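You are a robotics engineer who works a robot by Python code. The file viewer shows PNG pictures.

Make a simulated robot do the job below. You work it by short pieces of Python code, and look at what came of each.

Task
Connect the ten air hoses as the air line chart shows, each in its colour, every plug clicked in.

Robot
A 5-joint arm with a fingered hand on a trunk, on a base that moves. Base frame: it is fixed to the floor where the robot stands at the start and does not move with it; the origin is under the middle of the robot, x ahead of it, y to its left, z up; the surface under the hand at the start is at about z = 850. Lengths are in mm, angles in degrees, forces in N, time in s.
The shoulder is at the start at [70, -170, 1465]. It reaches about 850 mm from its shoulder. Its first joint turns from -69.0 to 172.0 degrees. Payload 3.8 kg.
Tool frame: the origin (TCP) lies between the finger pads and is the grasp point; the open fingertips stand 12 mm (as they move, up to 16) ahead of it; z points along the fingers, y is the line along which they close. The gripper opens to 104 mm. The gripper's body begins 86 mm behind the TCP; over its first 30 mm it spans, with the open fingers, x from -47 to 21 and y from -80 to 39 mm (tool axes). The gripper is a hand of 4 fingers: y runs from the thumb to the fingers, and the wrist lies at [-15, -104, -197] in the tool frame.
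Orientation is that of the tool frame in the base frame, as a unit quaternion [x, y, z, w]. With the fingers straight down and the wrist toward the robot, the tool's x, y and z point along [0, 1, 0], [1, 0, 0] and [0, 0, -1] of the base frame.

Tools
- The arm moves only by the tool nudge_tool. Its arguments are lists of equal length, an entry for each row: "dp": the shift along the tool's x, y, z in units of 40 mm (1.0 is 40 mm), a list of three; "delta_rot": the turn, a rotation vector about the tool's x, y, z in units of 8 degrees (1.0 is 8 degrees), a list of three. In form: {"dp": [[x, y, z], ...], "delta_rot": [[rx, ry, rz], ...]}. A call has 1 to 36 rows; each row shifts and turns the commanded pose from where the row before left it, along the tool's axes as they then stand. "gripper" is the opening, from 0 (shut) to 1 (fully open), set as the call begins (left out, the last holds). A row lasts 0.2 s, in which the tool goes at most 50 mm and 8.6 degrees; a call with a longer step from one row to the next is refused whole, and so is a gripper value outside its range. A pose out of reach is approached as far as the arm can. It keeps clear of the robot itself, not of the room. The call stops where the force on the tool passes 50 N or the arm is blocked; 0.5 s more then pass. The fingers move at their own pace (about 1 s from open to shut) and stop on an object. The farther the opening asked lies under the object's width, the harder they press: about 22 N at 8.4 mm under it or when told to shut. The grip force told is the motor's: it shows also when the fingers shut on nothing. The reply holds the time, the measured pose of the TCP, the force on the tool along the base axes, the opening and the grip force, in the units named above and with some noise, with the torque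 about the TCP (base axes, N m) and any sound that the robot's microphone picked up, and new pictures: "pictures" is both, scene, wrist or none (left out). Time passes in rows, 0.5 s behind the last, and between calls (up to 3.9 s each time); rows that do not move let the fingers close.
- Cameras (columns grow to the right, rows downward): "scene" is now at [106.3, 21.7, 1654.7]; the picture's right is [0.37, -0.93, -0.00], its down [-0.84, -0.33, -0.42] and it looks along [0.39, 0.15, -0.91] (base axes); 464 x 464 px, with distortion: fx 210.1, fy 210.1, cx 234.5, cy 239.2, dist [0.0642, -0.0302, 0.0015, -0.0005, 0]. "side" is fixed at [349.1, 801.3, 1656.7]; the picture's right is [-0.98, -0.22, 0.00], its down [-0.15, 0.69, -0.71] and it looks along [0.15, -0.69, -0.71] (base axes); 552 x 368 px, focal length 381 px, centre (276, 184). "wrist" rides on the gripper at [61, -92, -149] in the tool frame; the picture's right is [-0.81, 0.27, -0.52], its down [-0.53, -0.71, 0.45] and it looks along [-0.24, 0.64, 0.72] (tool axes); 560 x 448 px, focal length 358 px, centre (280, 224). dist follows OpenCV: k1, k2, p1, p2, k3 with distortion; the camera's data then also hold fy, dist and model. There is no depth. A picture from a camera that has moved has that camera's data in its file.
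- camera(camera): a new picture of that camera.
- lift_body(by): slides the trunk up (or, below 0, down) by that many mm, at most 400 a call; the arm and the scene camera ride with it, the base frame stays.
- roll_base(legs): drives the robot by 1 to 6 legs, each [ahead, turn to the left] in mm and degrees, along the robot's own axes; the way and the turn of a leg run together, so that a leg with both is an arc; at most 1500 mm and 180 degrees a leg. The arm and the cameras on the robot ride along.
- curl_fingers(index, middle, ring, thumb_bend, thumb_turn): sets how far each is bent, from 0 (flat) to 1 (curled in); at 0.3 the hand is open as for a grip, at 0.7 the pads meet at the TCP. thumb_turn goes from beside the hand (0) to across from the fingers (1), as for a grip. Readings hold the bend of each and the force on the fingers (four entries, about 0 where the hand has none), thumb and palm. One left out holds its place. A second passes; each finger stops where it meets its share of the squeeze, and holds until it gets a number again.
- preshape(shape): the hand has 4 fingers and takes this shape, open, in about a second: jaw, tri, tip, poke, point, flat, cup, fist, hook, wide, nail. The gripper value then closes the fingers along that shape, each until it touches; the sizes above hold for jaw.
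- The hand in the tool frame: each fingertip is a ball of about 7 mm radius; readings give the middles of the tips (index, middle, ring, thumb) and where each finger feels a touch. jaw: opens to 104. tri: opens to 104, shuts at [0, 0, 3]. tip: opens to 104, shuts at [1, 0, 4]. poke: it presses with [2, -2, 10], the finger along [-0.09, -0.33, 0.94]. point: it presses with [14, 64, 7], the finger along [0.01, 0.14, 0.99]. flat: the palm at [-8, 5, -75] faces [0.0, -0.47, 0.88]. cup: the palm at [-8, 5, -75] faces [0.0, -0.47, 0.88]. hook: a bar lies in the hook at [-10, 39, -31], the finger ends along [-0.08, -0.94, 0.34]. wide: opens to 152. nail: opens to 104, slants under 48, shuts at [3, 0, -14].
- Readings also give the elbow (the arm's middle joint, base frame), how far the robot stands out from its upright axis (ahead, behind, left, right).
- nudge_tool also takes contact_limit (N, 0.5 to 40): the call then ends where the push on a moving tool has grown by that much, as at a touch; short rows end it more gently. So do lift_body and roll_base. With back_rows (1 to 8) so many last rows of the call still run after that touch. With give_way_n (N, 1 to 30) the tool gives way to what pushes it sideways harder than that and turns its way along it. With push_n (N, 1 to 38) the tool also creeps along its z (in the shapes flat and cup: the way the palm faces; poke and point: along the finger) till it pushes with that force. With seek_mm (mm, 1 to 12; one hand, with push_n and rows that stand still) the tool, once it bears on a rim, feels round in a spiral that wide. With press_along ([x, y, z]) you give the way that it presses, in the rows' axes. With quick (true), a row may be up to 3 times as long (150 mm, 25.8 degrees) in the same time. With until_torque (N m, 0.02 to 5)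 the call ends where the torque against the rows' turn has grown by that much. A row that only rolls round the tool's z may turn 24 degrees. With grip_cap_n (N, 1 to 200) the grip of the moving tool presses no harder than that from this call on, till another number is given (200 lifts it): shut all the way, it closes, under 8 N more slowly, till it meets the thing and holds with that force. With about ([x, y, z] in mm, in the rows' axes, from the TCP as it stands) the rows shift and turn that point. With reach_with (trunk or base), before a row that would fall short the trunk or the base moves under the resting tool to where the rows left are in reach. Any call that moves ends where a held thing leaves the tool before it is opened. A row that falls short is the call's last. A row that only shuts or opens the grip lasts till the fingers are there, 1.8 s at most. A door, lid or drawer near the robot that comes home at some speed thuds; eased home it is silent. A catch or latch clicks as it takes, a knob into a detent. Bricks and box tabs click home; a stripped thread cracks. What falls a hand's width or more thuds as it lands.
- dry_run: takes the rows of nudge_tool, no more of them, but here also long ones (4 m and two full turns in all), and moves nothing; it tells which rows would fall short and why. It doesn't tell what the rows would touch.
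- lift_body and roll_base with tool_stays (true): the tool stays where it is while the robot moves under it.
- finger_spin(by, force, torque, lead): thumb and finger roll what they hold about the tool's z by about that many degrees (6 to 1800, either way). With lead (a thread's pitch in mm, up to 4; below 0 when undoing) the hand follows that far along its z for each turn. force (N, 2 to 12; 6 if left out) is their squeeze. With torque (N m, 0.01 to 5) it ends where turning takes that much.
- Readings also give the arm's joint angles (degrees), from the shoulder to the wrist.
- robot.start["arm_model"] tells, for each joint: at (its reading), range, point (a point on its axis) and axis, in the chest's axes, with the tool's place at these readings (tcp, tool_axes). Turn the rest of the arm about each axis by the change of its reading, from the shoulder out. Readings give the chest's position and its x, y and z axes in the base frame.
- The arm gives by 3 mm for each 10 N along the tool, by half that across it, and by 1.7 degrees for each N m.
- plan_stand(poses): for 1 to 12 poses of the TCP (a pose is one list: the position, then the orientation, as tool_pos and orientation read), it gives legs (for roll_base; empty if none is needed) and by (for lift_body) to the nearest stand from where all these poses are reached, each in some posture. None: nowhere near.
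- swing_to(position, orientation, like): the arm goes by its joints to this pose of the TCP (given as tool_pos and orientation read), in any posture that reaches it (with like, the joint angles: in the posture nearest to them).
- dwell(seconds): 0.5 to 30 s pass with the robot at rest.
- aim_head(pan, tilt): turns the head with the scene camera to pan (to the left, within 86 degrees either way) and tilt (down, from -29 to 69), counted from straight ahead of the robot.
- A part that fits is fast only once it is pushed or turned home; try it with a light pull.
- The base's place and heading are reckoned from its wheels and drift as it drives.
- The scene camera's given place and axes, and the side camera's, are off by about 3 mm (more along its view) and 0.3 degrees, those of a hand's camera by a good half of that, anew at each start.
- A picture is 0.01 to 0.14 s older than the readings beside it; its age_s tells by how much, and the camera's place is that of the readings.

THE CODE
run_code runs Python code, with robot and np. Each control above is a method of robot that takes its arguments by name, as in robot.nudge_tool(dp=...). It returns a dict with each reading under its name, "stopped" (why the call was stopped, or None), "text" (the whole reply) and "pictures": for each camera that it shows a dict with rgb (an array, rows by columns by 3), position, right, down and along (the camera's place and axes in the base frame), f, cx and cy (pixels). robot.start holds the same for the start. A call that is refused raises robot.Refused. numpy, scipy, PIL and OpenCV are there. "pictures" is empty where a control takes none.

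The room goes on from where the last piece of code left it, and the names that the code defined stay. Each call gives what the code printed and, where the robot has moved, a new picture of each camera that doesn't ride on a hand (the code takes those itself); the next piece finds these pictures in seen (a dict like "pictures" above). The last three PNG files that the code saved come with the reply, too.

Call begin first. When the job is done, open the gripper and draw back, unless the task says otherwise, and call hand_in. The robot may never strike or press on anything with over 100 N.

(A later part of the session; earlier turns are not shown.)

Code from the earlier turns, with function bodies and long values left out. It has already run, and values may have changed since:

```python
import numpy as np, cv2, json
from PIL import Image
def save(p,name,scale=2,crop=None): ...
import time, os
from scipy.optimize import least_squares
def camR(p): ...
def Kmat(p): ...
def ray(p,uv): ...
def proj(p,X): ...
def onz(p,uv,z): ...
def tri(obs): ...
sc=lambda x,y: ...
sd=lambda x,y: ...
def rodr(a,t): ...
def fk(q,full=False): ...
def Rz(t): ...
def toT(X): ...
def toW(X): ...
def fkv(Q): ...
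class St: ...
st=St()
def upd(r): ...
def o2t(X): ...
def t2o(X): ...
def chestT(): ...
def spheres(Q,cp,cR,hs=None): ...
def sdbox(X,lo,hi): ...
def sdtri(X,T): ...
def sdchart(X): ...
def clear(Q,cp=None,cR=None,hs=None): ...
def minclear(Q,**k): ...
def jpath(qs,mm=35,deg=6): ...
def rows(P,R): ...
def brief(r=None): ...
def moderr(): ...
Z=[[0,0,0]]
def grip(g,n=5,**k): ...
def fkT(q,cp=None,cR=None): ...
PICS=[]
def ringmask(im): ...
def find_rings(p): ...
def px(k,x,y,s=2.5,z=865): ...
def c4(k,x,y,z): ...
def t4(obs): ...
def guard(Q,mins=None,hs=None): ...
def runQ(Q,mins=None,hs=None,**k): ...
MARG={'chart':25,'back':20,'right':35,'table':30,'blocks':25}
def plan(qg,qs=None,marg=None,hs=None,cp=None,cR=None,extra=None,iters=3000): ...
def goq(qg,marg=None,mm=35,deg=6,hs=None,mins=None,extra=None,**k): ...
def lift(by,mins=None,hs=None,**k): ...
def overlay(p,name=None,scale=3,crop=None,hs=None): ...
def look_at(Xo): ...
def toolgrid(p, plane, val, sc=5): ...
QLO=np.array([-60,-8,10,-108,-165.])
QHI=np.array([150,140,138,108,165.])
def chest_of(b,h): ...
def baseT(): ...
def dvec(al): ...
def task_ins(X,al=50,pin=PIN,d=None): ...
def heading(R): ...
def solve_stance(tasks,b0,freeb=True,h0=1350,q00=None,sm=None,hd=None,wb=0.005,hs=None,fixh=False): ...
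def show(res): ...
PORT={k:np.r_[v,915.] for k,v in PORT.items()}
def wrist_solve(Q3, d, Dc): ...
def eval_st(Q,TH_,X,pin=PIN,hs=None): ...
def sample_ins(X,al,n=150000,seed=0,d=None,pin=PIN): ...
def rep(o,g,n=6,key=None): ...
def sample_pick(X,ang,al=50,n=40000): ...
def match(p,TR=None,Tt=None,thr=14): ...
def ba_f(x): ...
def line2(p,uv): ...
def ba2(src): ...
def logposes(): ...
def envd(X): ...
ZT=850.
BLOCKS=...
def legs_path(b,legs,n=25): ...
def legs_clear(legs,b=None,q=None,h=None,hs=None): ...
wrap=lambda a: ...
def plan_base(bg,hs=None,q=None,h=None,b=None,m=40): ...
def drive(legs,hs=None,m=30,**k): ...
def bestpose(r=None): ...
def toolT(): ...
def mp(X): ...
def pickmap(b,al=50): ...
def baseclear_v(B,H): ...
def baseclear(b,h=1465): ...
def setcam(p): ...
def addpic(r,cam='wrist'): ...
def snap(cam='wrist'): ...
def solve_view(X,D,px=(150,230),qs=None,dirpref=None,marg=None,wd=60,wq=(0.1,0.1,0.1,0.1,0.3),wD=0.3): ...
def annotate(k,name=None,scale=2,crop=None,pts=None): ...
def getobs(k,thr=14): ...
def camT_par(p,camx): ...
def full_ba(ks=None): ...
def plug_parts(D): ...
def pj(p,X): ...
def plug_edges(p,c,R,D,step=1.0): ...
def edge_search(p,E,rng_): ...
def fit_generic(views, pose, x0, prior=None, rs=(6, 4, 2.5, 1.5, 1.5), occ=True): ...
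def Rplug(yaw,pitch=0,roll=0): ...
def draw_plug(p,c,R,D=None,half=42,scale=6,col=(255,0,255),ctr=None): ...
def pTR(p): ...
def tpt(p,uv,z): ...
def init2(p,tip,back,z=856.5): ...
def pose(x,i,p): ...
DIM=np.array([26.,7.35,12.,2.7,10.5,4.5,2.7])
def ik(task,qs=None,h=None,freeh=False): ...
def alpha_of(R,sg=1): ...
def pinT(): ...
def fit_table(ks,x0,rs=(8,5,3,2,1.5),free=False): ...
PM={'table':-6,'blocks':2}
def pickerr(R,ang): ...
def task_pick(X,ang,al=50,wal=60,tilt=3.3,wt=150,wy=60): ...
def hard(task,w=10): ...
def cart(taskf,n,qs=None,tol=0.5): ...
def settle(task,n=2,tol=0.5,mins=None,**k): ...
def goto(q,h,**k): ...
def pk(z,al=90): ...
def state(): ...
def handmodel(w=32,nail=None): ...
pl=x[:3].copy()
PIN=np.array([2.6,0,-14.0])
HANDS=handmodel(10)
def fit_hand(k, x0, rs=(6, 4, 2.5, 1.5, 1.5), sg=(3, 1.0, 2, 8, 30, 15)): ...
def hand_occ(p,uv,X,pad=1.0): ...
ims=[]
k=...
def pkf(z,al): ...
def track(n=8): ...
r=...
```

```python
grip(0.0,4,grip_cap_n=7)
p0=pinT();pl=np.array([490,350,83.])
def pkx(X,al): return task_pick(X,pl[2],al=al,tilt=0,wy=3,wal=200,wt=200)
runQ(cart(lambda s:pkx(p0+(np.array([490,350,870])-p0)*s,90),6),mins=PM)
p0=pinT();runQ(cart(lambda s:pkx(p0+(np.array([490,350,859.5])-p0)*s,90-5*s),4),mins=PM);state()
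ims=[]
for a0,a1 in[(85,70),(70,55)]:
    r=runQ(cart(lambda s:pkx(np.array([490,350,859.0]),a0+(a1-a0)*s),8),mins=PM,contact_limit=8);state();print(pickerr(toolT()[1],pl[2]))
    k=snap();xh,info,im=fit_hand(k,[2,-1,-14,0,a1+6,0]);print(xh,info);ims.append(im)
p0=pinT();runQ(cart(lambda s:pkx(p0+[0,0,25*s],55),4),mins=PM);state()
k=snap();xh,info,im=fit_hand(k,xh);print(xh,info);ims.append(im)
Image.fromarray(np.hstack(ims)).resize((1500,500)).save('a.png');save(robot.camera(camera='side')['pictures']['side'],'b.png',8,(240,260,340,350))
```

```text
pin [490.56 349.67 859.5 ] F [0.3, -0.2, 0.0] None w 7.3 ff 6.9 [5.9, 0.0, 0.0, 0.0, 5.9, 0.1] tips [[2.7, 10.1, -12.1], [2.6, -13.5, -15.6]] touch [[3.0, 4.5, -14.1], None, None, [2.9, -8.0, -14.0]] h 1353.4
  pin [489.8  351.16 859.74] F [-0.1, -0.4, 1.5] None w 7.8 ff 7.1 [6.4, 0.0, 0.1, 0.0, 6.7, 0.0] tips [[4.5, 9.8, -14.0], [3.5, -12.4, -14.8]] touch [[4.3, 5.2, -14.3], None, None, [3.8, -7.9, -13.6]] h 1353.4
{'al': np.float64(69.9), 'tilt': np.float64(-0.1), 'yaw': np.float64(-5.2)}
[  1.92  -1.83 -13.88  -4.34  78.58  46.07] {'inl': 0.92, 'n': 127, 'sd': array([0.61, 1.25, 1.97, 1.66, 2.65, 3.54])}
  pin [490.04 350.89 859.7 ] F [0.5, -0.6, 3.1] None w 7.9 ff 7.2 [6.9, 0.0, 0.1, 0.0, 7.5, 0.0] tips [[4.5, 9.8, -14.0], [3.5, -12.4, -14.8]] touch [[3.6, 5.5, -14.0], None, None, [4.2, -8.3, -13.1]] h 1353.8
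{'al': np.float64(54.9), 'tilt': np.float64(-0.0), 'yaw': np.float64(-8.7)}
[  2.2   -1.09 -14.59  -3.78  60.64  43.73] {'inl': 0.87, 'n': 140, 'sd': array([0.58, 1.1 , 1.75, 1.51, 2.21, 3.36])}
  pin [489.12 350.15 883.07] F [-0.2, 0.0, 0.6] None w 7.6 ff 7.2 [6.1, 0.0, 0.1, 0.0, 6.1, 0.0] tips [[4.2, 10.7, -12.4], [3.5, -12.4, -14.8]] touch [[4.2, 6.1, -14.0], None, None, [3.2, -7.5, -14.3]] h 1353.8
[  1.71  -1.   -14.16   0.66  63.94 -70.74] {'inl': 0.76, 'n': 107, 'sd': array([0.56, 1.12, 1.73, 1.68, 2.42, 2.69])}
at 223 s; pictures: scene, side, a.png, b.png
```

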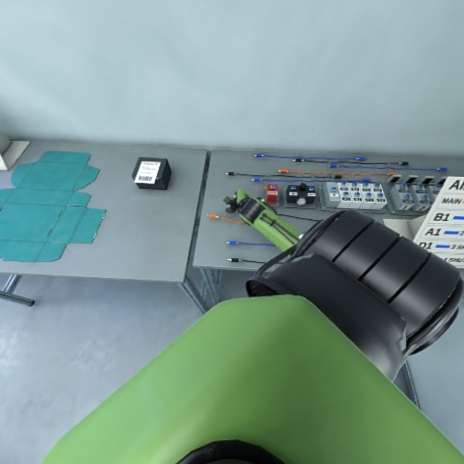

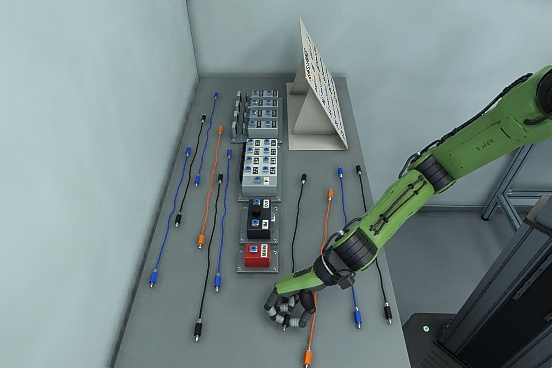

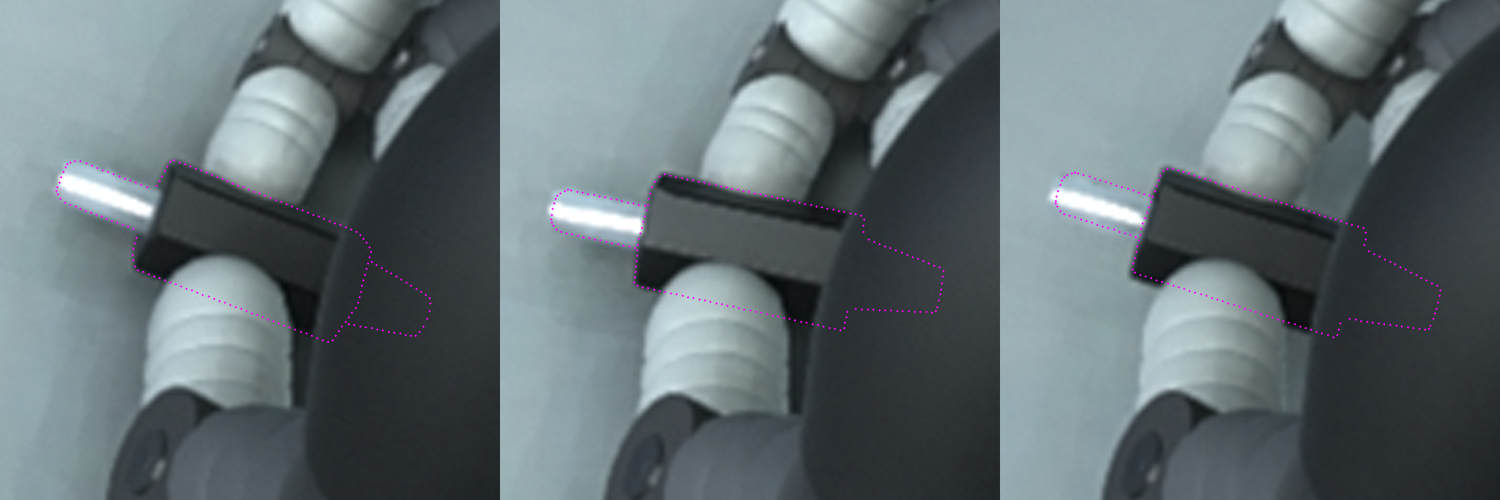

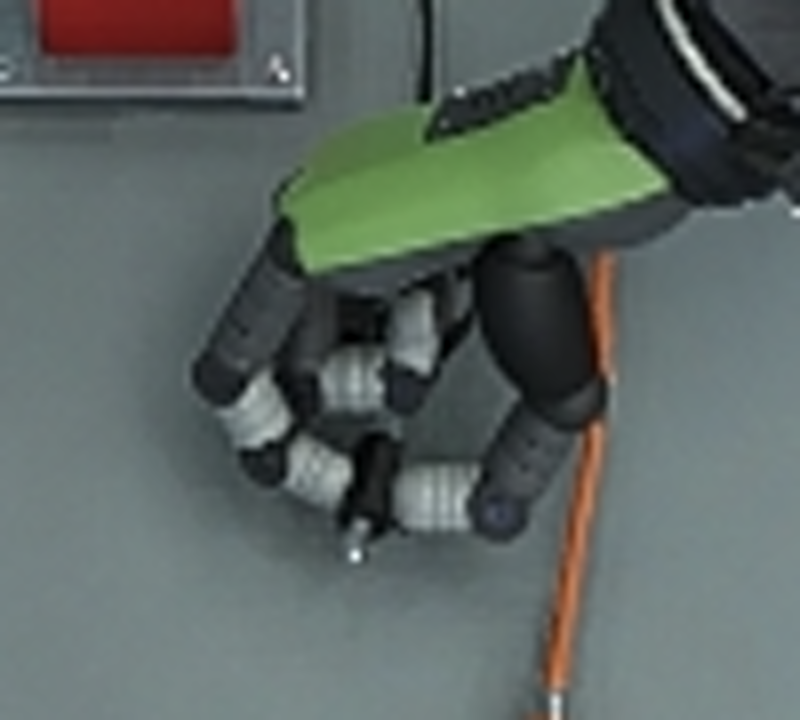

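```python
def dtool(xh): return (Rplug(0,-(90-xh[4]),0)@Rplug(xh[3],0,0))[:,0]
def task_carry(X,elev=0,hd=None,we=40,wh=10,al=62,qref=None,wq=0.05):
    def f(p,R):
        d=R@dvec(al);return np.r_[p+R@PIN-X,we*(np.arcsin(d[2])-np.radians(elev)),0 if hd is None else wh*np.radians(wrap(heading(R)-hd)),10*R[2,1]]
    return f
def carry(X,elev=None,hd=None,step=25,mins=None,**k):
    p0=pinT();R=toolT()[1];e0=np.degrees(np.arcsin((R@dvec(62))[2]));h0=heading(R);X=np.array(X,float);elev=e0 if elev is None else elev
    n=max(2,int(np.linalg.norm(X-p0)/step),int(abs(elev-e0)/5))
    Q=cart(lambda s:task_carry(p0+(X-p0)*s,e0+(elev-e0)*s,None if hd is None else h0+wrap(hd-h0)*s,**k),n)
    return runQ(Q,mins=mins)
lift(1450-st.cp[2]);carry([480,200,1150],0);brief();state()
pa=look_at(st.p-[0,0,150]);sa=robot.camera(camera='side')['pictures']['side']
carry([470,130,1350],10);brief();state()
pb=look_at(st.p-[0,0,200]);sb=robot.camera(camera='side')['pictures']['side']
k=snap();xh,info,im=fit_hand(k,xh);print(xh,info);Image.fromarray(im).save('c.png')
save(np.hstack([pa['rgb'],pb['rgb']]),'a.png',1.8);save(np.hstack([sa['rgb'][:,130:430],sb['rgb'][:,130:430]]),'b.png',2.5)
```

```text
t 228.1 stop None | T [ 486.19  200.16 1135.9 ] q [ -10.7   53.7  127.8 -108.5  125. ] h 1448.1 F [-0.9, 0.2, 0.6] w 7.6 ff 6.8 
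  pin [ 479.87  200.26 1150.69] F [-0.9, 0.2, 0.6] None w 7.6 ff 6.8 [5.8, 0.2, 0.1, 0.0, 5.9, 0.1] tips [[4.2, 10.7, -12.4], [3.5, -12.4, -14.8]] touch [[3.9, 6.2, -14.8], None, None, [2.3, -8.4, -13.5]] h 1448.1
Traceback (most recent call last):
  File "code53", line 14, in <module>
    carry([470,130,1350],10);brief();state()
    ~~~~~^^^^^^^^^^^^^^^^^^^
  File "code53", line 10, in carry
    Q=cart(lambda s:task_carry(p0+(X-p0)*s,e0+(elev-e0)*s,None if hd is None else h0+wrap(hd-h0)*s,**k),n)
  File "code41", line 6, in cart
    if e>tol: raise Exception(f'ik {e} at {i}/{n} {q}')
              ^^^^^^^^^^^^^^^^^^^^^^^^^^^^^^^^^^^^^^^^^
Exception: ik 0.7696652519188341 at 3/8 [ -40.62   92.79  138.   -108.    165.  ]
at 230 s; pictures: scene, side
```

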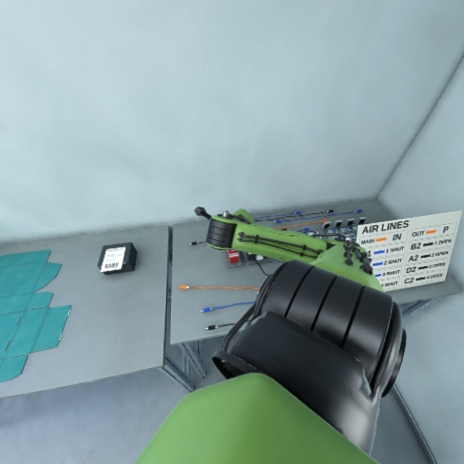

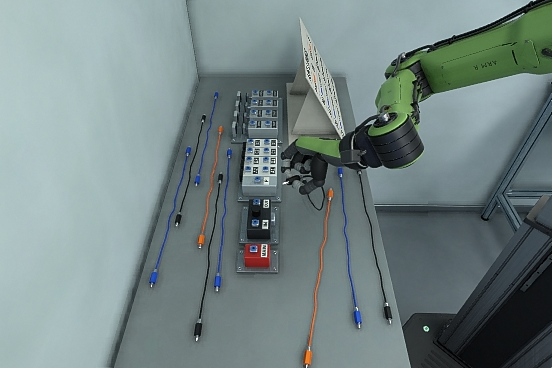

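```python
k=snap();xh,info,im=fit_hand(k,xh);print(xh,info);Image.fromarray(im).save('c.png');annotate(k,'a.png',2)
save(robot.camera(camera='side')['pictures']['side'],'b.png',6,(250,110,420,260))
```

```text
[  3.73  -4.84 -19.31  -2.84  71.83 -68.73] {'inl': 0.86, 'n': 133, 'sd': array([0.63, 1.37, 2.18, 1.41, 2.08, 2.89])}
at 235 s; pictures: scene, side, c.png, a.png, b.png
```

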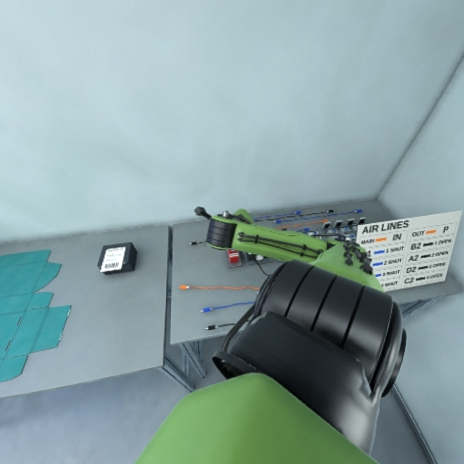

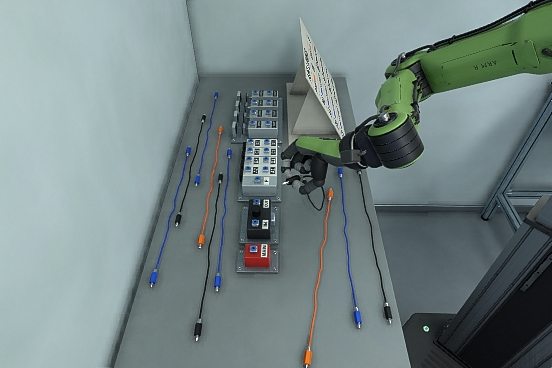

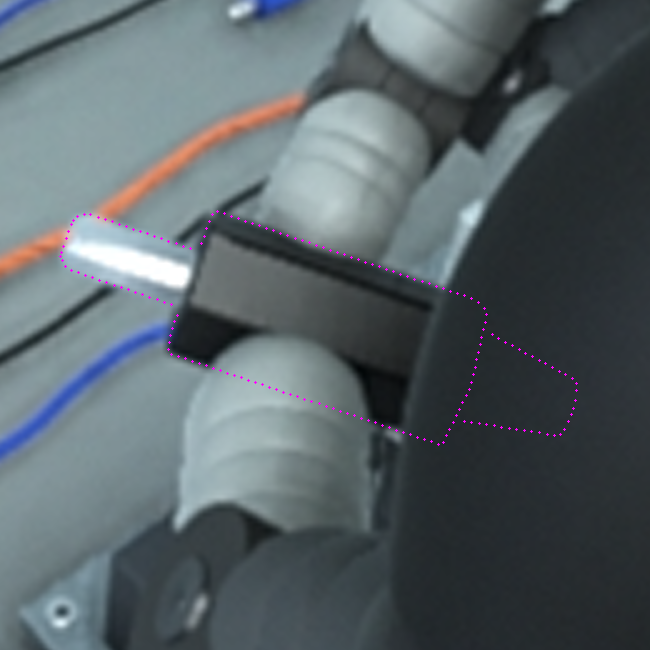

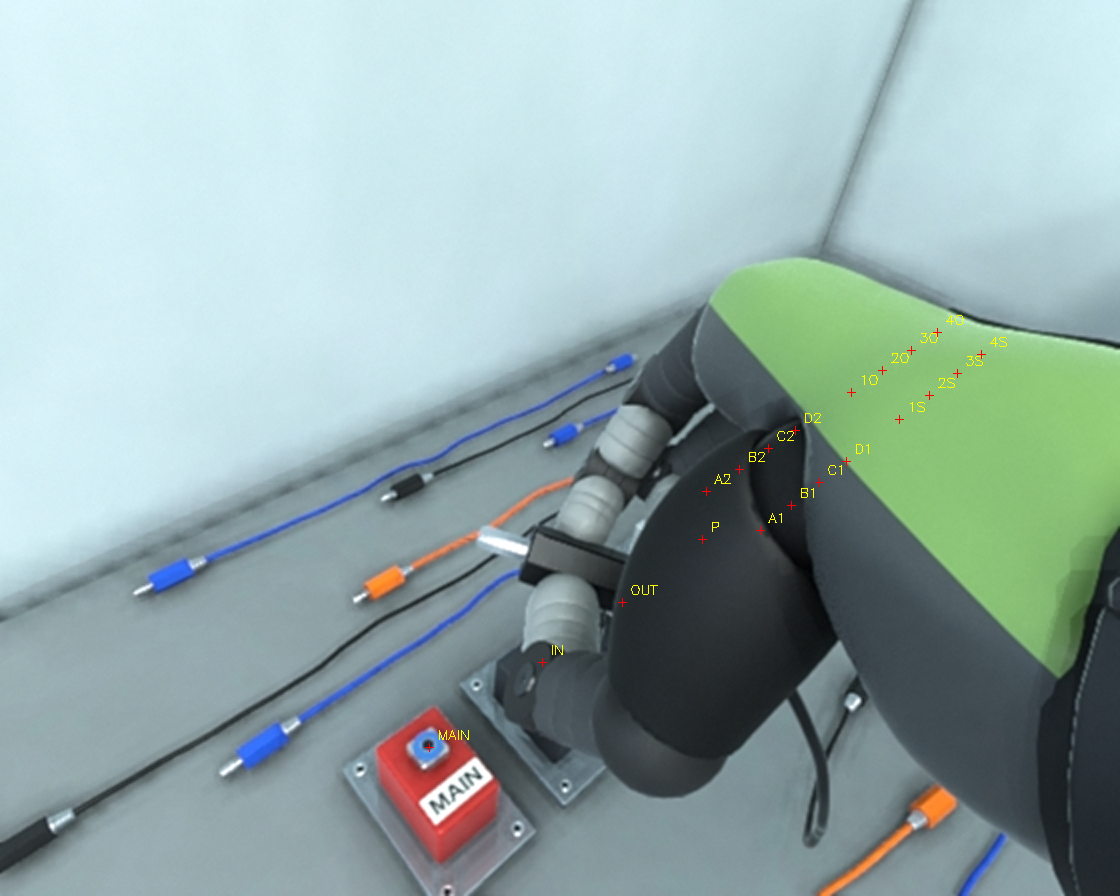

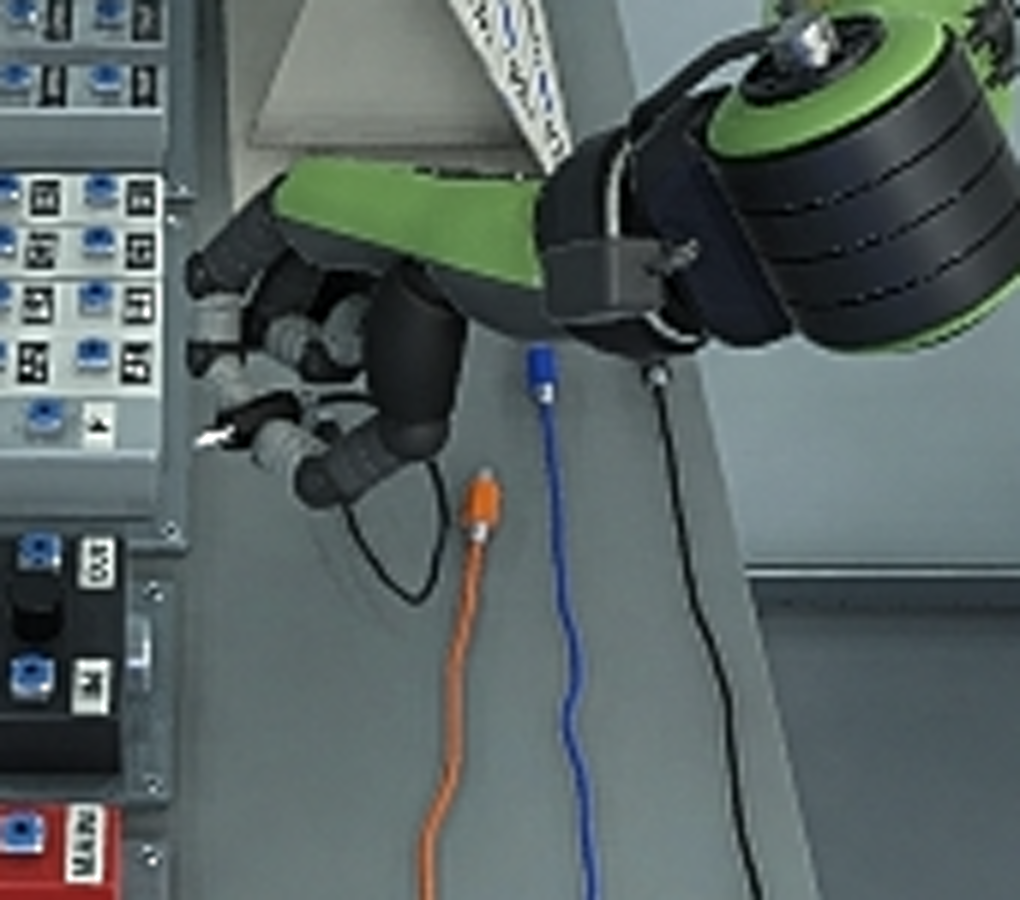

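```python
def barrier(q): return np.r_[np.maximum(0,[-45,-2,30,-92,-140]-q),np.maximum(0,q-[120,120,125,92,140])]
def ikc(X,qs,elev=None,hd=None,h=None,we=30,wh=10,wq=0.15,al=62,wc=0,azim=None):
    cp,cR=chestT()
    if h is not None: cp=np.r_[cp[:2],h]
    def f(q):
        p,R=fkT(q,cp,cR);d=R@dvec(al);res=[10*(p+R@PIN-X),0.4*barrier(q),wq*(q-qs)*[1,1,.7,.7,.5]]
        if elev is not None: res.append([we*(np.arcsin(np.clip(d[2],-1,1))-np.radians(elev))])
        if hd is not None: res.append([wh*np.radians(wrap(heading(R)-hd))])
        if azim is not None: res.append([wh*np.radians(wrap(np.degrees(np.arctan2(d[1],d[0]))-azim))])
        if wc: res.append([wc*max(0,MARG[k]+12-v[0]) for k,v in clear(q,cp,cR).items() if k in('chart','back','right')])
        return np.concatenate(res)
    s=least_squares(f,np.clip(qs,QLO+.01,QHI-.01),bounds=(QLO,QHI));return s.x,np.linalg.norm(s.fun[:3])/10
def carry_path(X,elev=None,hd=None,step=25,qs=None,azim=None,**k):
    qs=st.q.copy() if qs is None else qs;p,R=fkT(qs);p0=p+R@PIN;d=R@dvec(62);e0=np.degrees(np.arcsin(d[2]));h0=heading(R);a0=np.degrees(np.arctan2(d[1],d[0]));X=np.array(X,float);elev=e0 if elev is None else elev
    n=max(2,int(np.linalg.norm(X-p0)/step),int(abs(elev-e0)/6));Q=[qs]
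    for i in range(1,n+1):
        s=i/n;q,e=ikc(p0+(X-p0)*s,Q[-1],e0+(elev-e0)*s,None if hd is None else h0+wrap(hd-h0)*s,azim=None if azim is None else a0+wrap(azim-a0)*s,**k)
        if e>3: raise Exception(f'carry ik {e} {i}/{n} {q}')
        Q.append(q)
    return jpath(Q,step*1.3,5)
def carry(X,elev=None,mins=None,**k): return runQ(carry_path(X,elev,**k),mins=mins)
def att():
    R=toolT()[1];d=R@dvec(62);return dict(pin=pinT().round(1).tolist(),elev=round(np.degrees(np.arcsin(d[2]))),azim=round(np.degrees(np.arctan2(d[1],d[0]))),hd=round(heading(R)))
carry([470,150,1370],20);brief();print(att())
upd(robot.dwell(seconds=2))
pb=look_at(st.p-[0,0,200]);sb=robot.camera(camera='side')['pictures']['side']
k=snap();xh,info,im=fit_hand(k,[2,-1.3,-14,0,64,-70],sg=(2,0.15,1,4,30,15));print(xh,info);Image.fromarray(im).save('c.png')
save(pb['rgb'],'a.png',2.5);save(sb['rgb'][:,130:430],'b.png',3)
```

```text
Traceback (most recent call last):
  File "code55", line 25, in <module>
    carry([470,150,1370],20);brief();print(att())
    ~~~~~^^^^^^^^^^^^^^^^^^^
  File "code55", line 22, in carry
    def carry(X,elev=None,mins=None,**k): return runQ(carry_path(X,elev,**k),mins=mins)
                                                      ~~~~~~~~~~^^^^^^^^^^^^
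  File "code55", line 19, in carry_path
    if e>3: raise Exception(f'carry ik {e} {i}/{n} {q}')
            ^^^^^^^^^^^^^^^^^^^^^^^^^^^^^^^^^^^^^^^^^^^^
Exception: carry ik 4.756842529402109 5/9 [  -6.97   65.32  138.   -108.    -42.22]
at 235 s; pictures: none, as the robot has not moved
```

```python
def ikc_multi(X,elev,h=None,n=12,seed=0,**k):
    rng=np.random.default_rng(seed);out=[]
    for i in range(n):
        qs=st.q if i==0 else rng.uniform([-20,0,60,-80,-30],[50,90,125,60,140])
        q,e=ikc(np.array(X,float),qs,elev,h=h,wq=0.02,**k)
        if e<1: out.append((np.linalg.norm(barrier(q))*3+np.linalg.norm((q-st.q)*[1,1,.7,.5,.4]),q))
    out.sort(key=lambda t:t[0]);return [q for c,q in out]
for X in([450,130,1350],[500,130,1360],[450,50,1350]):
    for q in ikc_multi(X,10,h=1480)[:3]:
        cp,cR=chestT();cp[2]=1480;p,R=fkT(q,cp,cR);d=R@dvec(62);print(X,q,round(heading(R)),d,R[:,1])
```

```text
[450, 130, 1350] [-26.93  92.61  53.29 108.   112.66] 119 [-0.92  0.01  0.39] [0.19 0.89 0.42]
[450, 130, 1350] [-26.93  92.61  53.29 108.   112.66] 119 [-0.92  0.01  0.39] [0.19 0.89 0.42]
[450, 130, 1350] [-26.94  92.62  53.29 108.   112.66] 119 [-0.92  0.01  0.39] [0.19 0.89 0.42]
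[500, 130, 1360] [-22.04  92.54  47.85 100.33 107.37] 105 [-0.97  0.18  0.18] [0.25 0.83 0.5 ]
[500, 130, 1360] [-22.01  92.51  47.85 100.33 107.33] 105 [-0.97  0.18  0.18] [0.25 0.83 0.5 ]
[500, 130, 1360] [-22.3   92.76  47.86 100.33 107.37] 105 [-0.97  0.18  0.18] [0.25 0.83 0.49]
at 235 s; pictures: none, as the robot has not moved
```

```python
PLUGS=[]
def sdplugs(X):
    if not PLUGS: return np.full(X.shape[:-1],999.)
    P=np.array([PORT[n] for n in PLUGS]);d=np.linalg.norm(X[...,None,:2]-P[:,:2],axis=-1).min(-1);z=X[...,2]-P[0,2]
    a=np.hypot(np.maximum(d-7.4,0),np.maximum(z-26.5,0))+np.minimum(d-7.4,0)*(z<26.5);b=np.hypot(np.maximum(d-4,0),np.maximum(z-38,0))+np.minimum(d-4,0)*(z<38)
    return np.minimum(a,b)
def envd(X):
    return {'table':sdbox(X,[237,-720,800],[840,1700,ZT]),'chart':sdchart(X),'back':852-X[...,0],'right':X[...,1]+738,'blocks':np.minimum(np.min([sdbox(X,*b) for b in BLOCKS],0),sdplugs(X))}
BLOCKS=[([528,-530,850],[690,-285,910]),([515,-240,850],[635,-28,910]),([530,10,850],[592,135,910]),([550,55,850],[585,92,933]),([535,160,850],[592,215,910]),([497,-550,850],[700,-270,859]),([497,-255,850],[645,235,859]),([480,600,850],[720,830,940])]
def task_ins(X,al=62,pin=None,d=None,w=300):
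    d=dvec(al) if d is None else d;pin=PIN if pin is None else pin
    return lambda p,R: np.r_[p+R@pin-X,w*(R@d-[0,0,-1])]
t0=time.time()
for nm in ['D2','4S','4O']:
    o=sample_ins(PORT[nm]+[0,0,14],62,n=150000,pin=PIN)
    g=(o['chart']>30)&(o['back']>20)&(o['blocks']>-3)&(o['bc']>30)&(o['Q'][:,1]>-3);print(nm,time.time()-t0)
    for lo in range(-180,60,30):
        gg=g&(o['hd']>lo)&(o['hd']<lo+30)
        if gg.any(): print(lo,end='');rep(o,gg,3,np.minimum(o['chart'],60)-np.array([np.linalg.norm(barrier(q)) for q in o['Q']]))
```

```text
D2 7.242238998413086
-150  feasible 2
    B [118. -13.  51.] h 1482.0 q [  15.   33.   26. -108.   73.] hd -124.0 bc 61.0 [117, 88, 475, 5, 64]
    B [42. -8. 56.] h 1417.0 q [  19.   43.   22. -108.   64.] hd -121.0 bc 128.0 [117, 96, 477, 5, 64]
-120  feasible 82
    B [-116.  126.   57.] h 1247.0 q [ 11.  65.  32. -91.  34.] hd -93.0 bc 147.0 [107, 178, 496, 4, 64]
    B [-10. 145.  55.] h 1404.0 q [  0.  50.  31. -85.  51.] hd -96.0 bc 53.0 [109, 167, 494, 5, 64]
    B [-11.  98.  56.] h 1414.0 q [ -5.  49.  44. -92.  54.] hd -91.0 bc 88.0 [106, 179, 498, 4, 64]
-90  feasible 344
    B [-177.  281.   40.] h 1119.0 q [ 19.  72.  46. -63.   4.] hd -61.0 bc 39.0 [92, 198, 510, 4, 64]
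    B [-140.  340.   40.] h 1212.0 q [  8.  69.  34. -48.  15.] hd -62.0 bc 46.0 [92, 198, 510, 4, 64]
    B [-163.  324.   41.] h 1118.0 q [ 21.  74.  35. -58.   4.] hd -66.0 bc 38.0 [95, 194, 509, 4, 64]
-60  feasible 921
    B [-107. -154.   84.] h 1437.0 q [-21.  49.  50. -77.  58.] hd -50.0 bc 139.0 [66, 203, 502, 5, 64]
    B [-143.  225.   60.] h 1344.0 q [-38.  63.  38. -36.  58.] hd -46.0 bc 109.0 [77, 205, 512, 5, 64]
    B [-218.  -16.   69.] h 1340.0 q [-17.  62.  44. -57.  42.] hd -43.0 bc 44.0 [75, 206, 511, 5, 64]
-30  feasible 868
    B [-276.  192.   36.] h 1153.0 q [ 41.  57.  35. -33. -29.] hd -29.0 bc 73.0 [65, 213, 506, 5, 64]
    B [-201.  194.   48.] h 1251.0 q [-44.  82.  58. -33.  58.] hd -29.0 bc 159.0 [65, 213, 506, 5, 64]
    B [-195.  283.   23.] h 1242.0 q [ 35.  48.  36. -21. -31.] hd -29.0 bc 121.0 [65, 213, 506, 5, 64]
4S 16.402132511138916
-150  feasible 4
    B [198.  28.  27.] h 1433.0 q [  9.  45.  24. -94.  59.] hd -138.0 bc 31.0 [47, 105, 183, 5, 64]
    B [142. -89.  35.] h 1465.0 q [   9.   39.   27. -101.   65.] hd -134.0 bc 70.0 [41, 115, 185, 4, 64]
    B [143. -80.  36.] h 1476.0 q [  3.  39.  33. -98.  65.] hd -127.0 bc 66.0 [35, 130, 188, 4, 64]
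4O 22.489991664886475
-150  feasible 5
    B [ 136. -152.   43.] h 1460.0 q [  12.   40.   24. -101.   65.] hd -128.0 bc 60.0 [57, 77, 188, 5, 64]
    B [ 119. -299.   51.] h 1482.0 q [  15.   33.   26. -108.   73.] hd -124.0 bc 60.0 [57, 87, 190, 5, 64]
    B [157. -69.  36.] h 1425.0 q [  11.   44.   28. -102.   60.] hd -132.0 bc 54.0 [43, 68, 186, 5, 64]
-120  feasible 9
    B [163. -59.  43.] h 1482.0 q [ -7.  41.  37. -88.  63.] hd -111.0 bc 33.0 [50, 123, 198, 4, 64]
    B [159.  36.  41.] h 1458.0 q [ -8.  46.  26. -72.  57.] hd -106.0 bc 40.0 [48, 137, 201, 4, 64]
    B [  95. -160.   54.] h 1484.0 q [  4.  41.  20. -86.  63.] hd -109.0 bc 79.0 [51, 127, 199, 4, 64]
at 235 s; pictures: none, as the robot has not moved
```

```python
print(baseT(),st.cp[2])
for fb in(False,True):
    res=solve_stance([task_ins(PORT['D2']+[0,0,14])],baseT(),freeb=fb,q00=[[-10,60,38,-45,45]],h0=1350,sm={'chart':50},hd=[-50],wb=0.02);show(res)
for X,el in [([450,130,1230],-80),([450,130,1260],-45),([450,130,1300],-20),([450,60,1150],-80),([480,-20,1050],-85)]:
    for q in ikc_multi(X,el,h=1480,n=8)[:1]:
        cp,cR=chestT();cp[2]=1480;p,R=fkT(q,cp,cR);d=R@dvec(62);print(X,q,round(heading(R)),d,R[:,1])
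```

```text
[-125.28  261.42   44.28] 1448.1
base [-125.28  261.42   44.28] cost 0.0 [ 72.89 661.42 317.79 648.64 385.  ]
    q [-23.  68.  54. -49.  41.] h 1302 err 0.0 hd -50 [64, 81, 203, 513, 5]
base [-125.27  261.46   45.15] cost 0.0 [ 72.86 661.46 316.   649.6  385.  ]
    q [-24.  68.  53. -48.  42.] h 1306 err 0.0 hd -50 [64, 81, 203, 513, 5]
[450, 130, 1230] [ -36.67   86.18  137.85 -103.92   35.97] -19 [-0.06 -0.18 -0.98] [ 0.82  0.56 -0.15]
[450, 130, 1260] [-38.5   91.96  56.88 104.49  28.86] 121 [-0.71 -0.15 -0.69] [-0.67  0.48  0.57]
[450, 130, 1300] [-32.75  92.69  55.25 107.01  61.47] 121 [-0.93 -0.18 -0.32] [-0.35  0.66  0.66]
[450, 60, 1150] [-45.69  81.64 125.22 -95.87  46.96] -30 [-0.14 -0.12 -0.98] [ 0.9   0.4  -0.17]
[480, -20, 1050] [-20.26  55.86  91.56 -92.    43.07] -60 [-0.07  0.15 -0.99] [ 0.98 -0.17 -0.1 ]
at 235 s; pictures: none, as the robot has not moved
```

```python
drive([[-140,0]]);lift(1480-st.cp[2]);print(att())
for X,el in [([450,140,1340],0),([450,140,1300],-40),([450,140,1260],-80)]:
    for q in ikc_multi(X,el,n=8)[:2]:
        p,R=fkT(q);d=R@dvec(62);print(X,q,round(heading(R)),d,R[:,1])
Q=carry_path([470,150,1345],0);print(Q[::2])
```

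```text
t 236.5 stop None | T [ 388.67  107.87 1134.9 ] q [ -10.9   53.9  127.8 -108.2  125. ] h 1447.6 F [0.1, -0.9, 0.4] w 7.6 ff 6.9 
   base [-225.61  167.85   44.18]
{'pin': [382.9, 103.4, 1182.1], 'elev': 0, 'azim': 32, 'hd': -29}
[450, 140, 1340] [ -9.88  80.57 131.26 -93.94 115.43] -10 [ 0.53  0.85 -0.  ] [ 0.69 -0.44  0.57]
[450, 140, 1340] [-12.    82.99 131.36 -93.29 118.25] -9 [ 0.53  0.85 -0.  ] [ 0.69 -0.43  0.58]
[450, 140, 1300] [  0.11  65.5  127.22 -92.49  56.83] -9 [ 0.27  0.71 -0.64] [0.85 0.13 0.51]
[450, 140, 1300] [  0.43  65.19 127.16 -92.75  56.47] -9 [ 0.27  0.71 -0.64] [0.85 0.13 0.51]
[450, 140, 1260] [ -7.42  66.18 125.18 -77.87  15.7 ] 2 [ 0.01  0.17 -0.98] [0.67 0.73 0.13]
[450, 140, 1260] [  6.23  53.12 121.78 -92.08   0.75] -8 [-0.07  0.16 -0.98] [0.79 0.62 0.04]
[[ -10.9    53.9   127.8  -108.3   124.9 ]
 [ -15.26   60.    129.23 -102.51  125.28]
 [ -19.46   65.89  130.61  -96.93  125.65]
 [ -20.42   71.5   131.06  -94.32  125.95]
 [ -16.77   76.71  130.53  -92.4   122.17]
 [ -11.48   79.7   128.78  -89.18  116.61]]
at 238 s; pictures: scene, side
```

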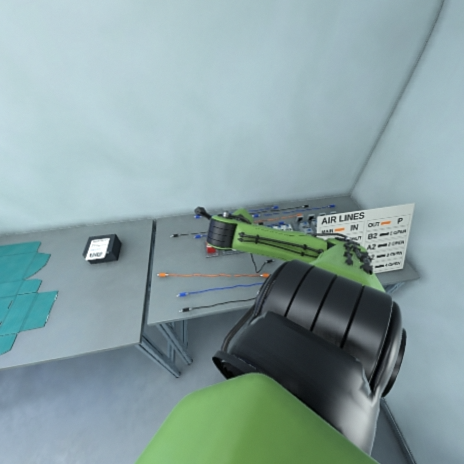

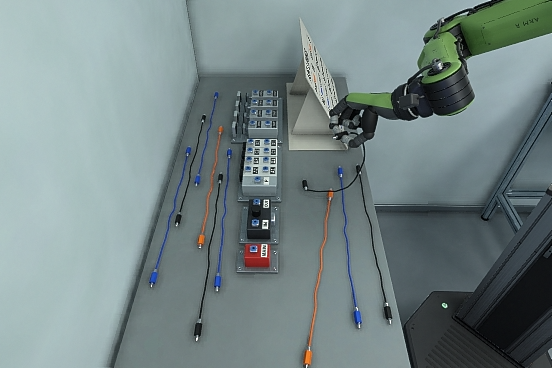

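```python
runQ(Q);print(att());upd(robot.dwell(seconds=2));state()
def two(name='a.png',z=250):
    pb=look_at(st.p-[0,0,z]);sb=robot.camera(camera='side')['pictures']['side']
    a=cv2.resize(pb['rgb'][60:404,60:404],(920,920),interpolation=cv2.INTER_CUBIC);b=cv2.resize(sb['rgb'][:,150:450],(750,920),interpolation=cv2.INTER_CUBIC)
    Image.fromarray(np.hstack([a,b])).save(name);return pb,sb
pb,sb=two()
k=snap();xh,info,im=fit_hand(k,[2,-1.3,-14,0,64,-70],sg=(2,0.15,1,4,30,15));print(xh,info);Image.fromarray(im).save('c.png');annotate(k,'b.png')
```

```text
{'pin': [468.4, 150.6, 1346.4], 'elev': 0, 'azim': 62, 'hd': -6}
  pin [ 467.82  151.9  1345.99] F [-0.6, -0.3, -0.4] [-0.05, -0.16, -0.05] w 7.4 ff 7.5 [6.4, 0.0, 0.0, 0.1, 6.7, 0.0] tips [[4.2, 10.7, -12.4], [3.5, -12.4, -14.8]] touch [[4.0, 4.7, -13.9], None, None, [2.9, -8.0, -15.0]] h 1479.1
[  2.11  -1.3  -13.1    0.49  84.21 -75.95] {'inl': 0.96, 'n': 134, 'sd': array([0.16, 0.21, 0.35, 1.68, 2.48, 2.03])}
at 249 s; pictures: scene, side, a.png, c.png, b.png
```

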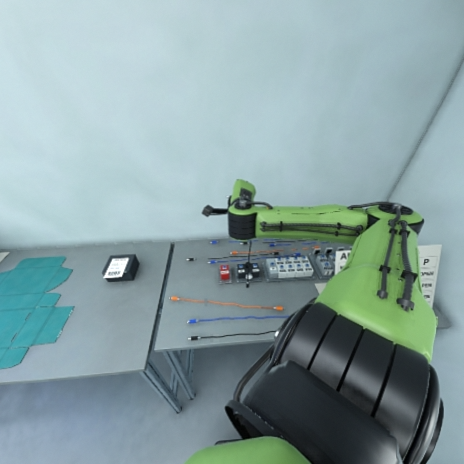

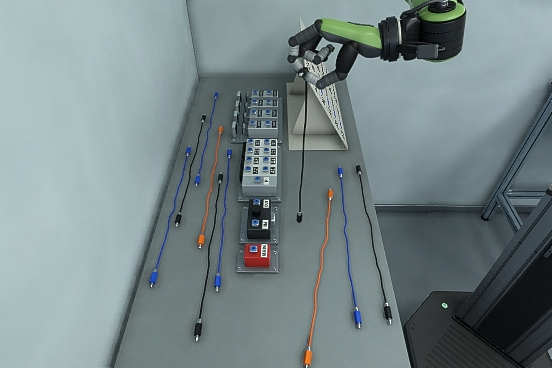

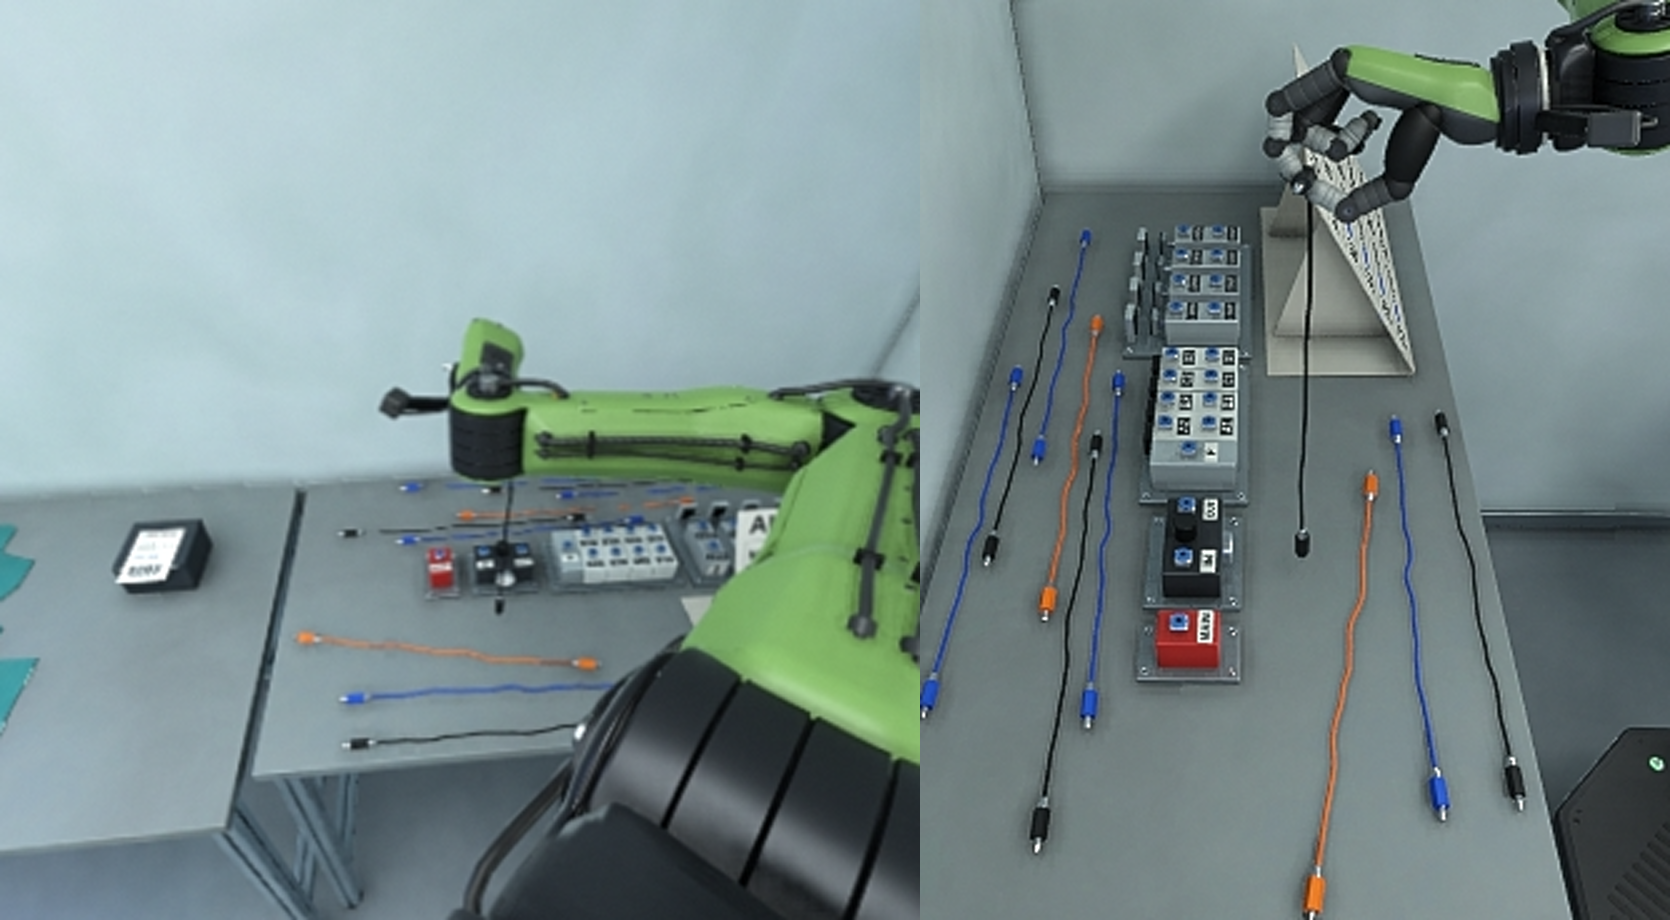

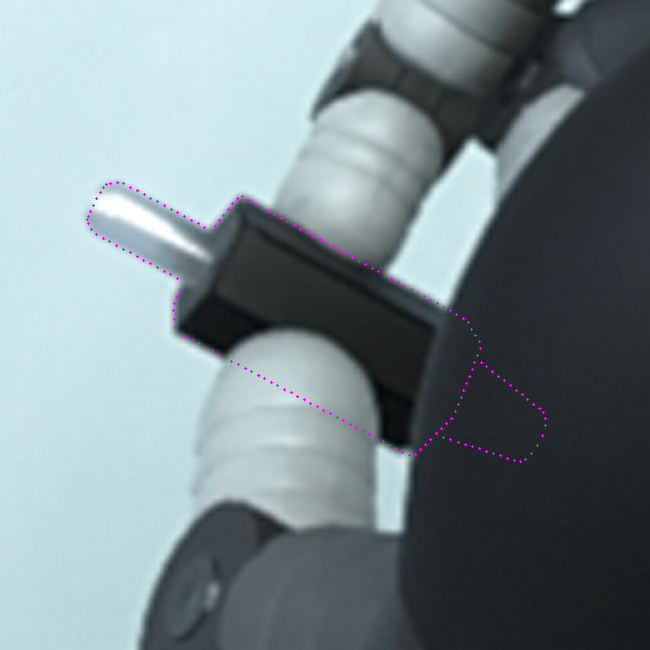

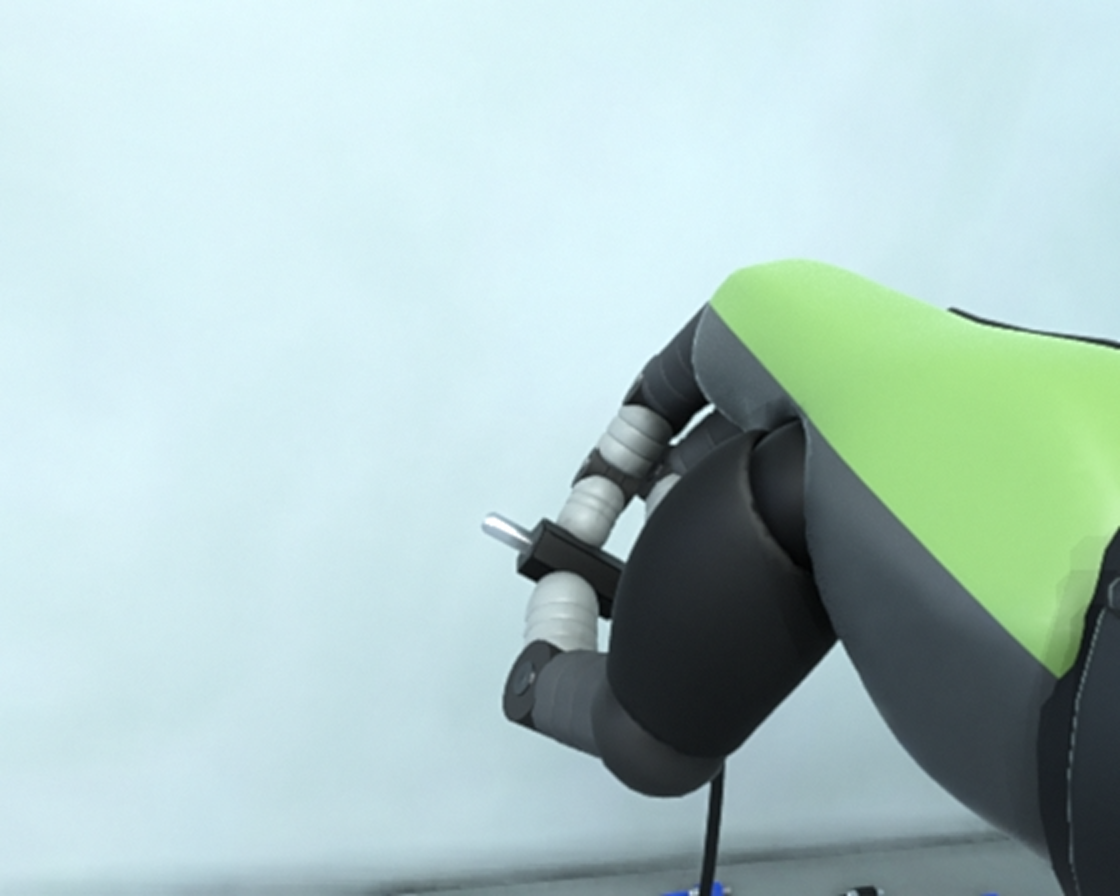

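```python
grip(0,4,grip_cap_n=10)
X,e=tri([(pb,(60+499*344/920,60+606*344/920)),(sb,(299,217))]);print(o2t(X),e)
carry([455,135,1315],0,step=12);carry([452,70,1270],0,step=15);carry([460,0,1190],0,step=18);print(att())
pb,sb=two();k=snap();xh,info,im=fit_hand(k,xh,sg=(2,0.15,1,4,30,15));print(xh,info)
```

```text
[454.27  90.12 905.27] [2.2, 2.2]
{'pin': [460.4, -0.2, 1189.6], 'elev': -1, 'azim': 33, 'hd': -33}
[  1.76  -1.27 -13.44  -5.74  92.72 -75.77] {'inl': 0.86, 'n': 113, 'sd': array([0.17, 0.25, 0.4 , 1.39, 2.02, 2.21])}
at 257 s; pictures: scene, side, a.png
```

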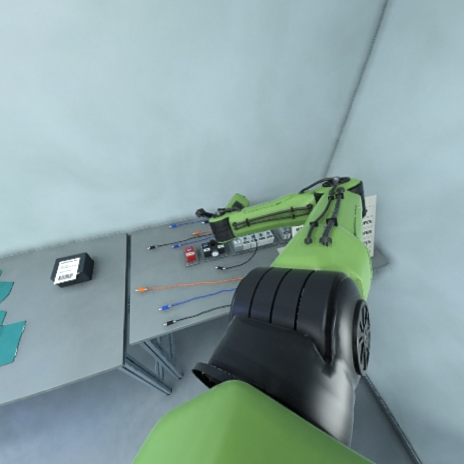

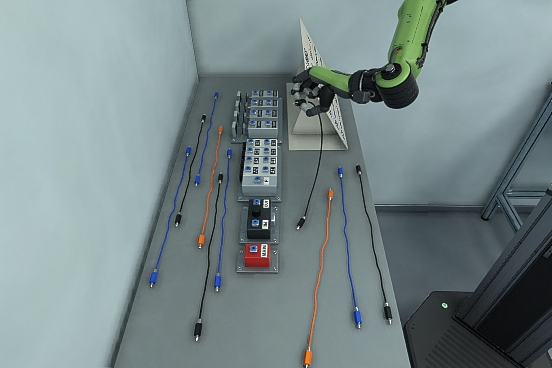

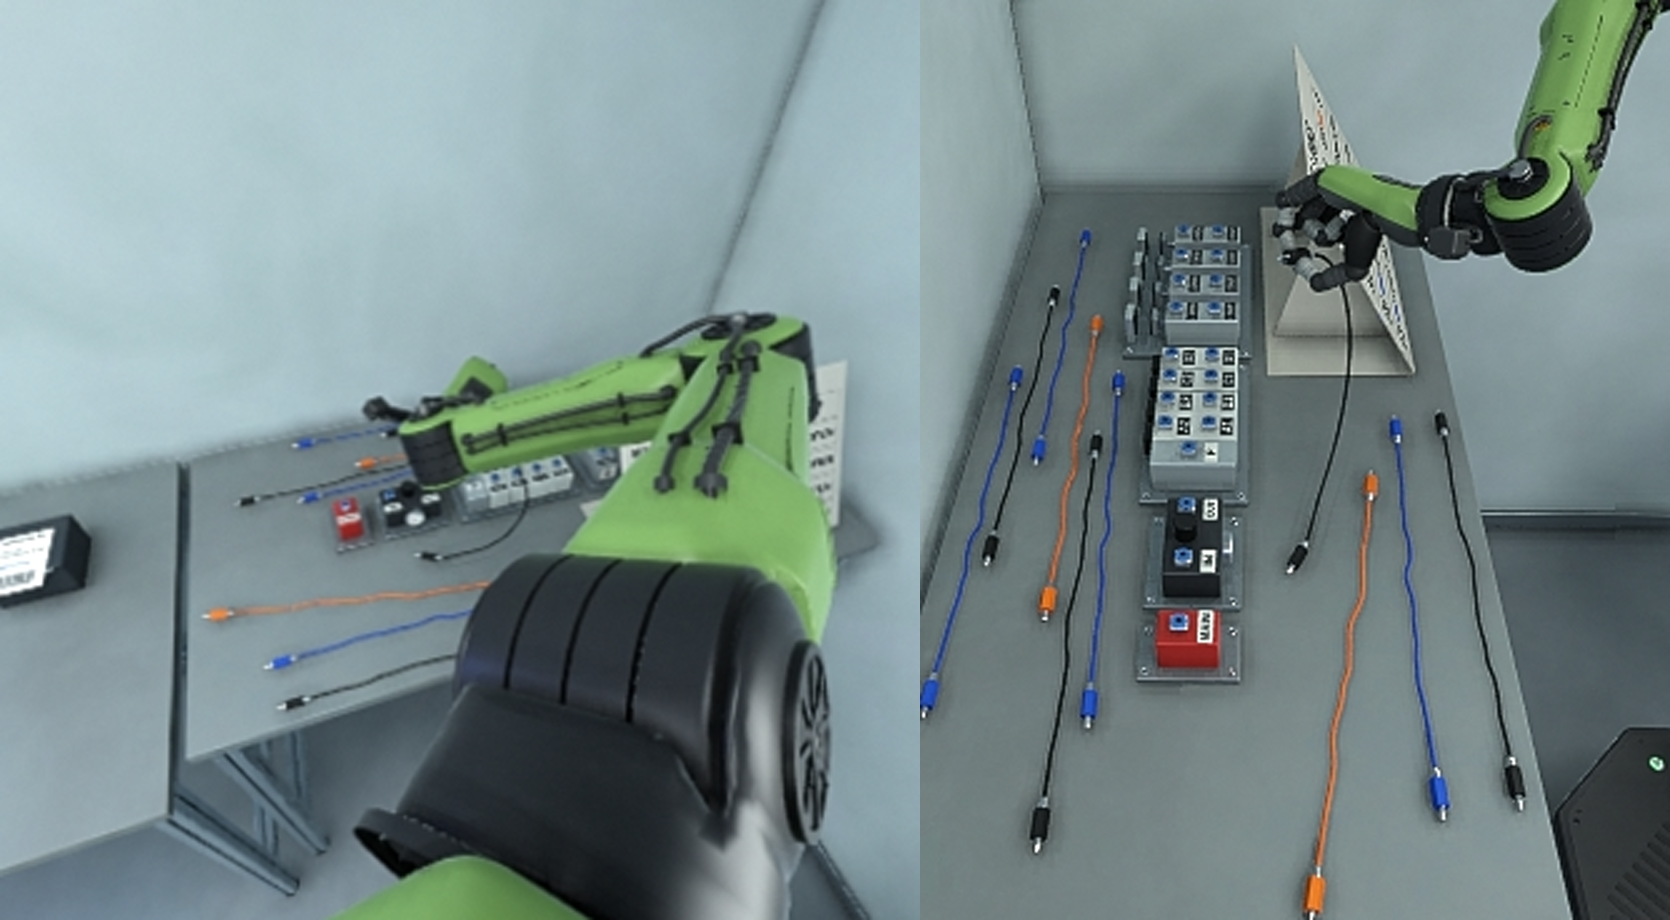

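```python
Q=carry_path([470,-50,1130],-60,wc=1);print(Q[::3],minclear(Q));runQ(Q);print(att())
drive([[135,0]]);print(att())
pb,sb=two(z=100);k=snap();xh,info,im=fit_hand(k,xh,sg=(2,0.15,1,4,30,15));print(xh,info);annotate(k,'b.png');
```

```text
[[-29.5   76.9  113.2  -92.5  140.7 ]
 [-30.8   77.59 111.54 -90.2  130.78]
 [-32.13  78.27 109.84 -87.47 120.85]
 [-33.49  78.9  108.08 -84.23 111.02]
 [-34.87  79.49 106.26 -80.58 101.21]
 [-36.32  80.05 104.39 -76.42  91.31]
 [-37.82  80.58 102.45 -71.84  81.23]] {'table': 267, 'chart': 176, 'back': 338, 'right': 531, 'blocks': 216}
{'pin': [469.7, -48.6, 1129.5], 'elev': -60, 'azim': 64, 'hd': -25}
t 263.0 stop None | T [ 569.99   35.2  1121.5 ] q [-36.7  79.3 102.3 -71.7  79.7] h 1482.4 F [-0.6, 0.2, 0.1] w 7.6 ff 9.8 
   base [-121.48  266.17   44.08]
{'pin': [567.8, 45.6, 1131.1], 'elev': -60, 'azim': 64, 'hd': -26}
[  2.53  -1.23 -13.27  -4.14  94.13 -76.65] {'inl': 0.85, 'n': 124, 'sd': array([0.17, 0.23, 0.38, 1.25, 1.79, 2.03])}
at 266 s; pictures: scene, side, a.png, b.png
```

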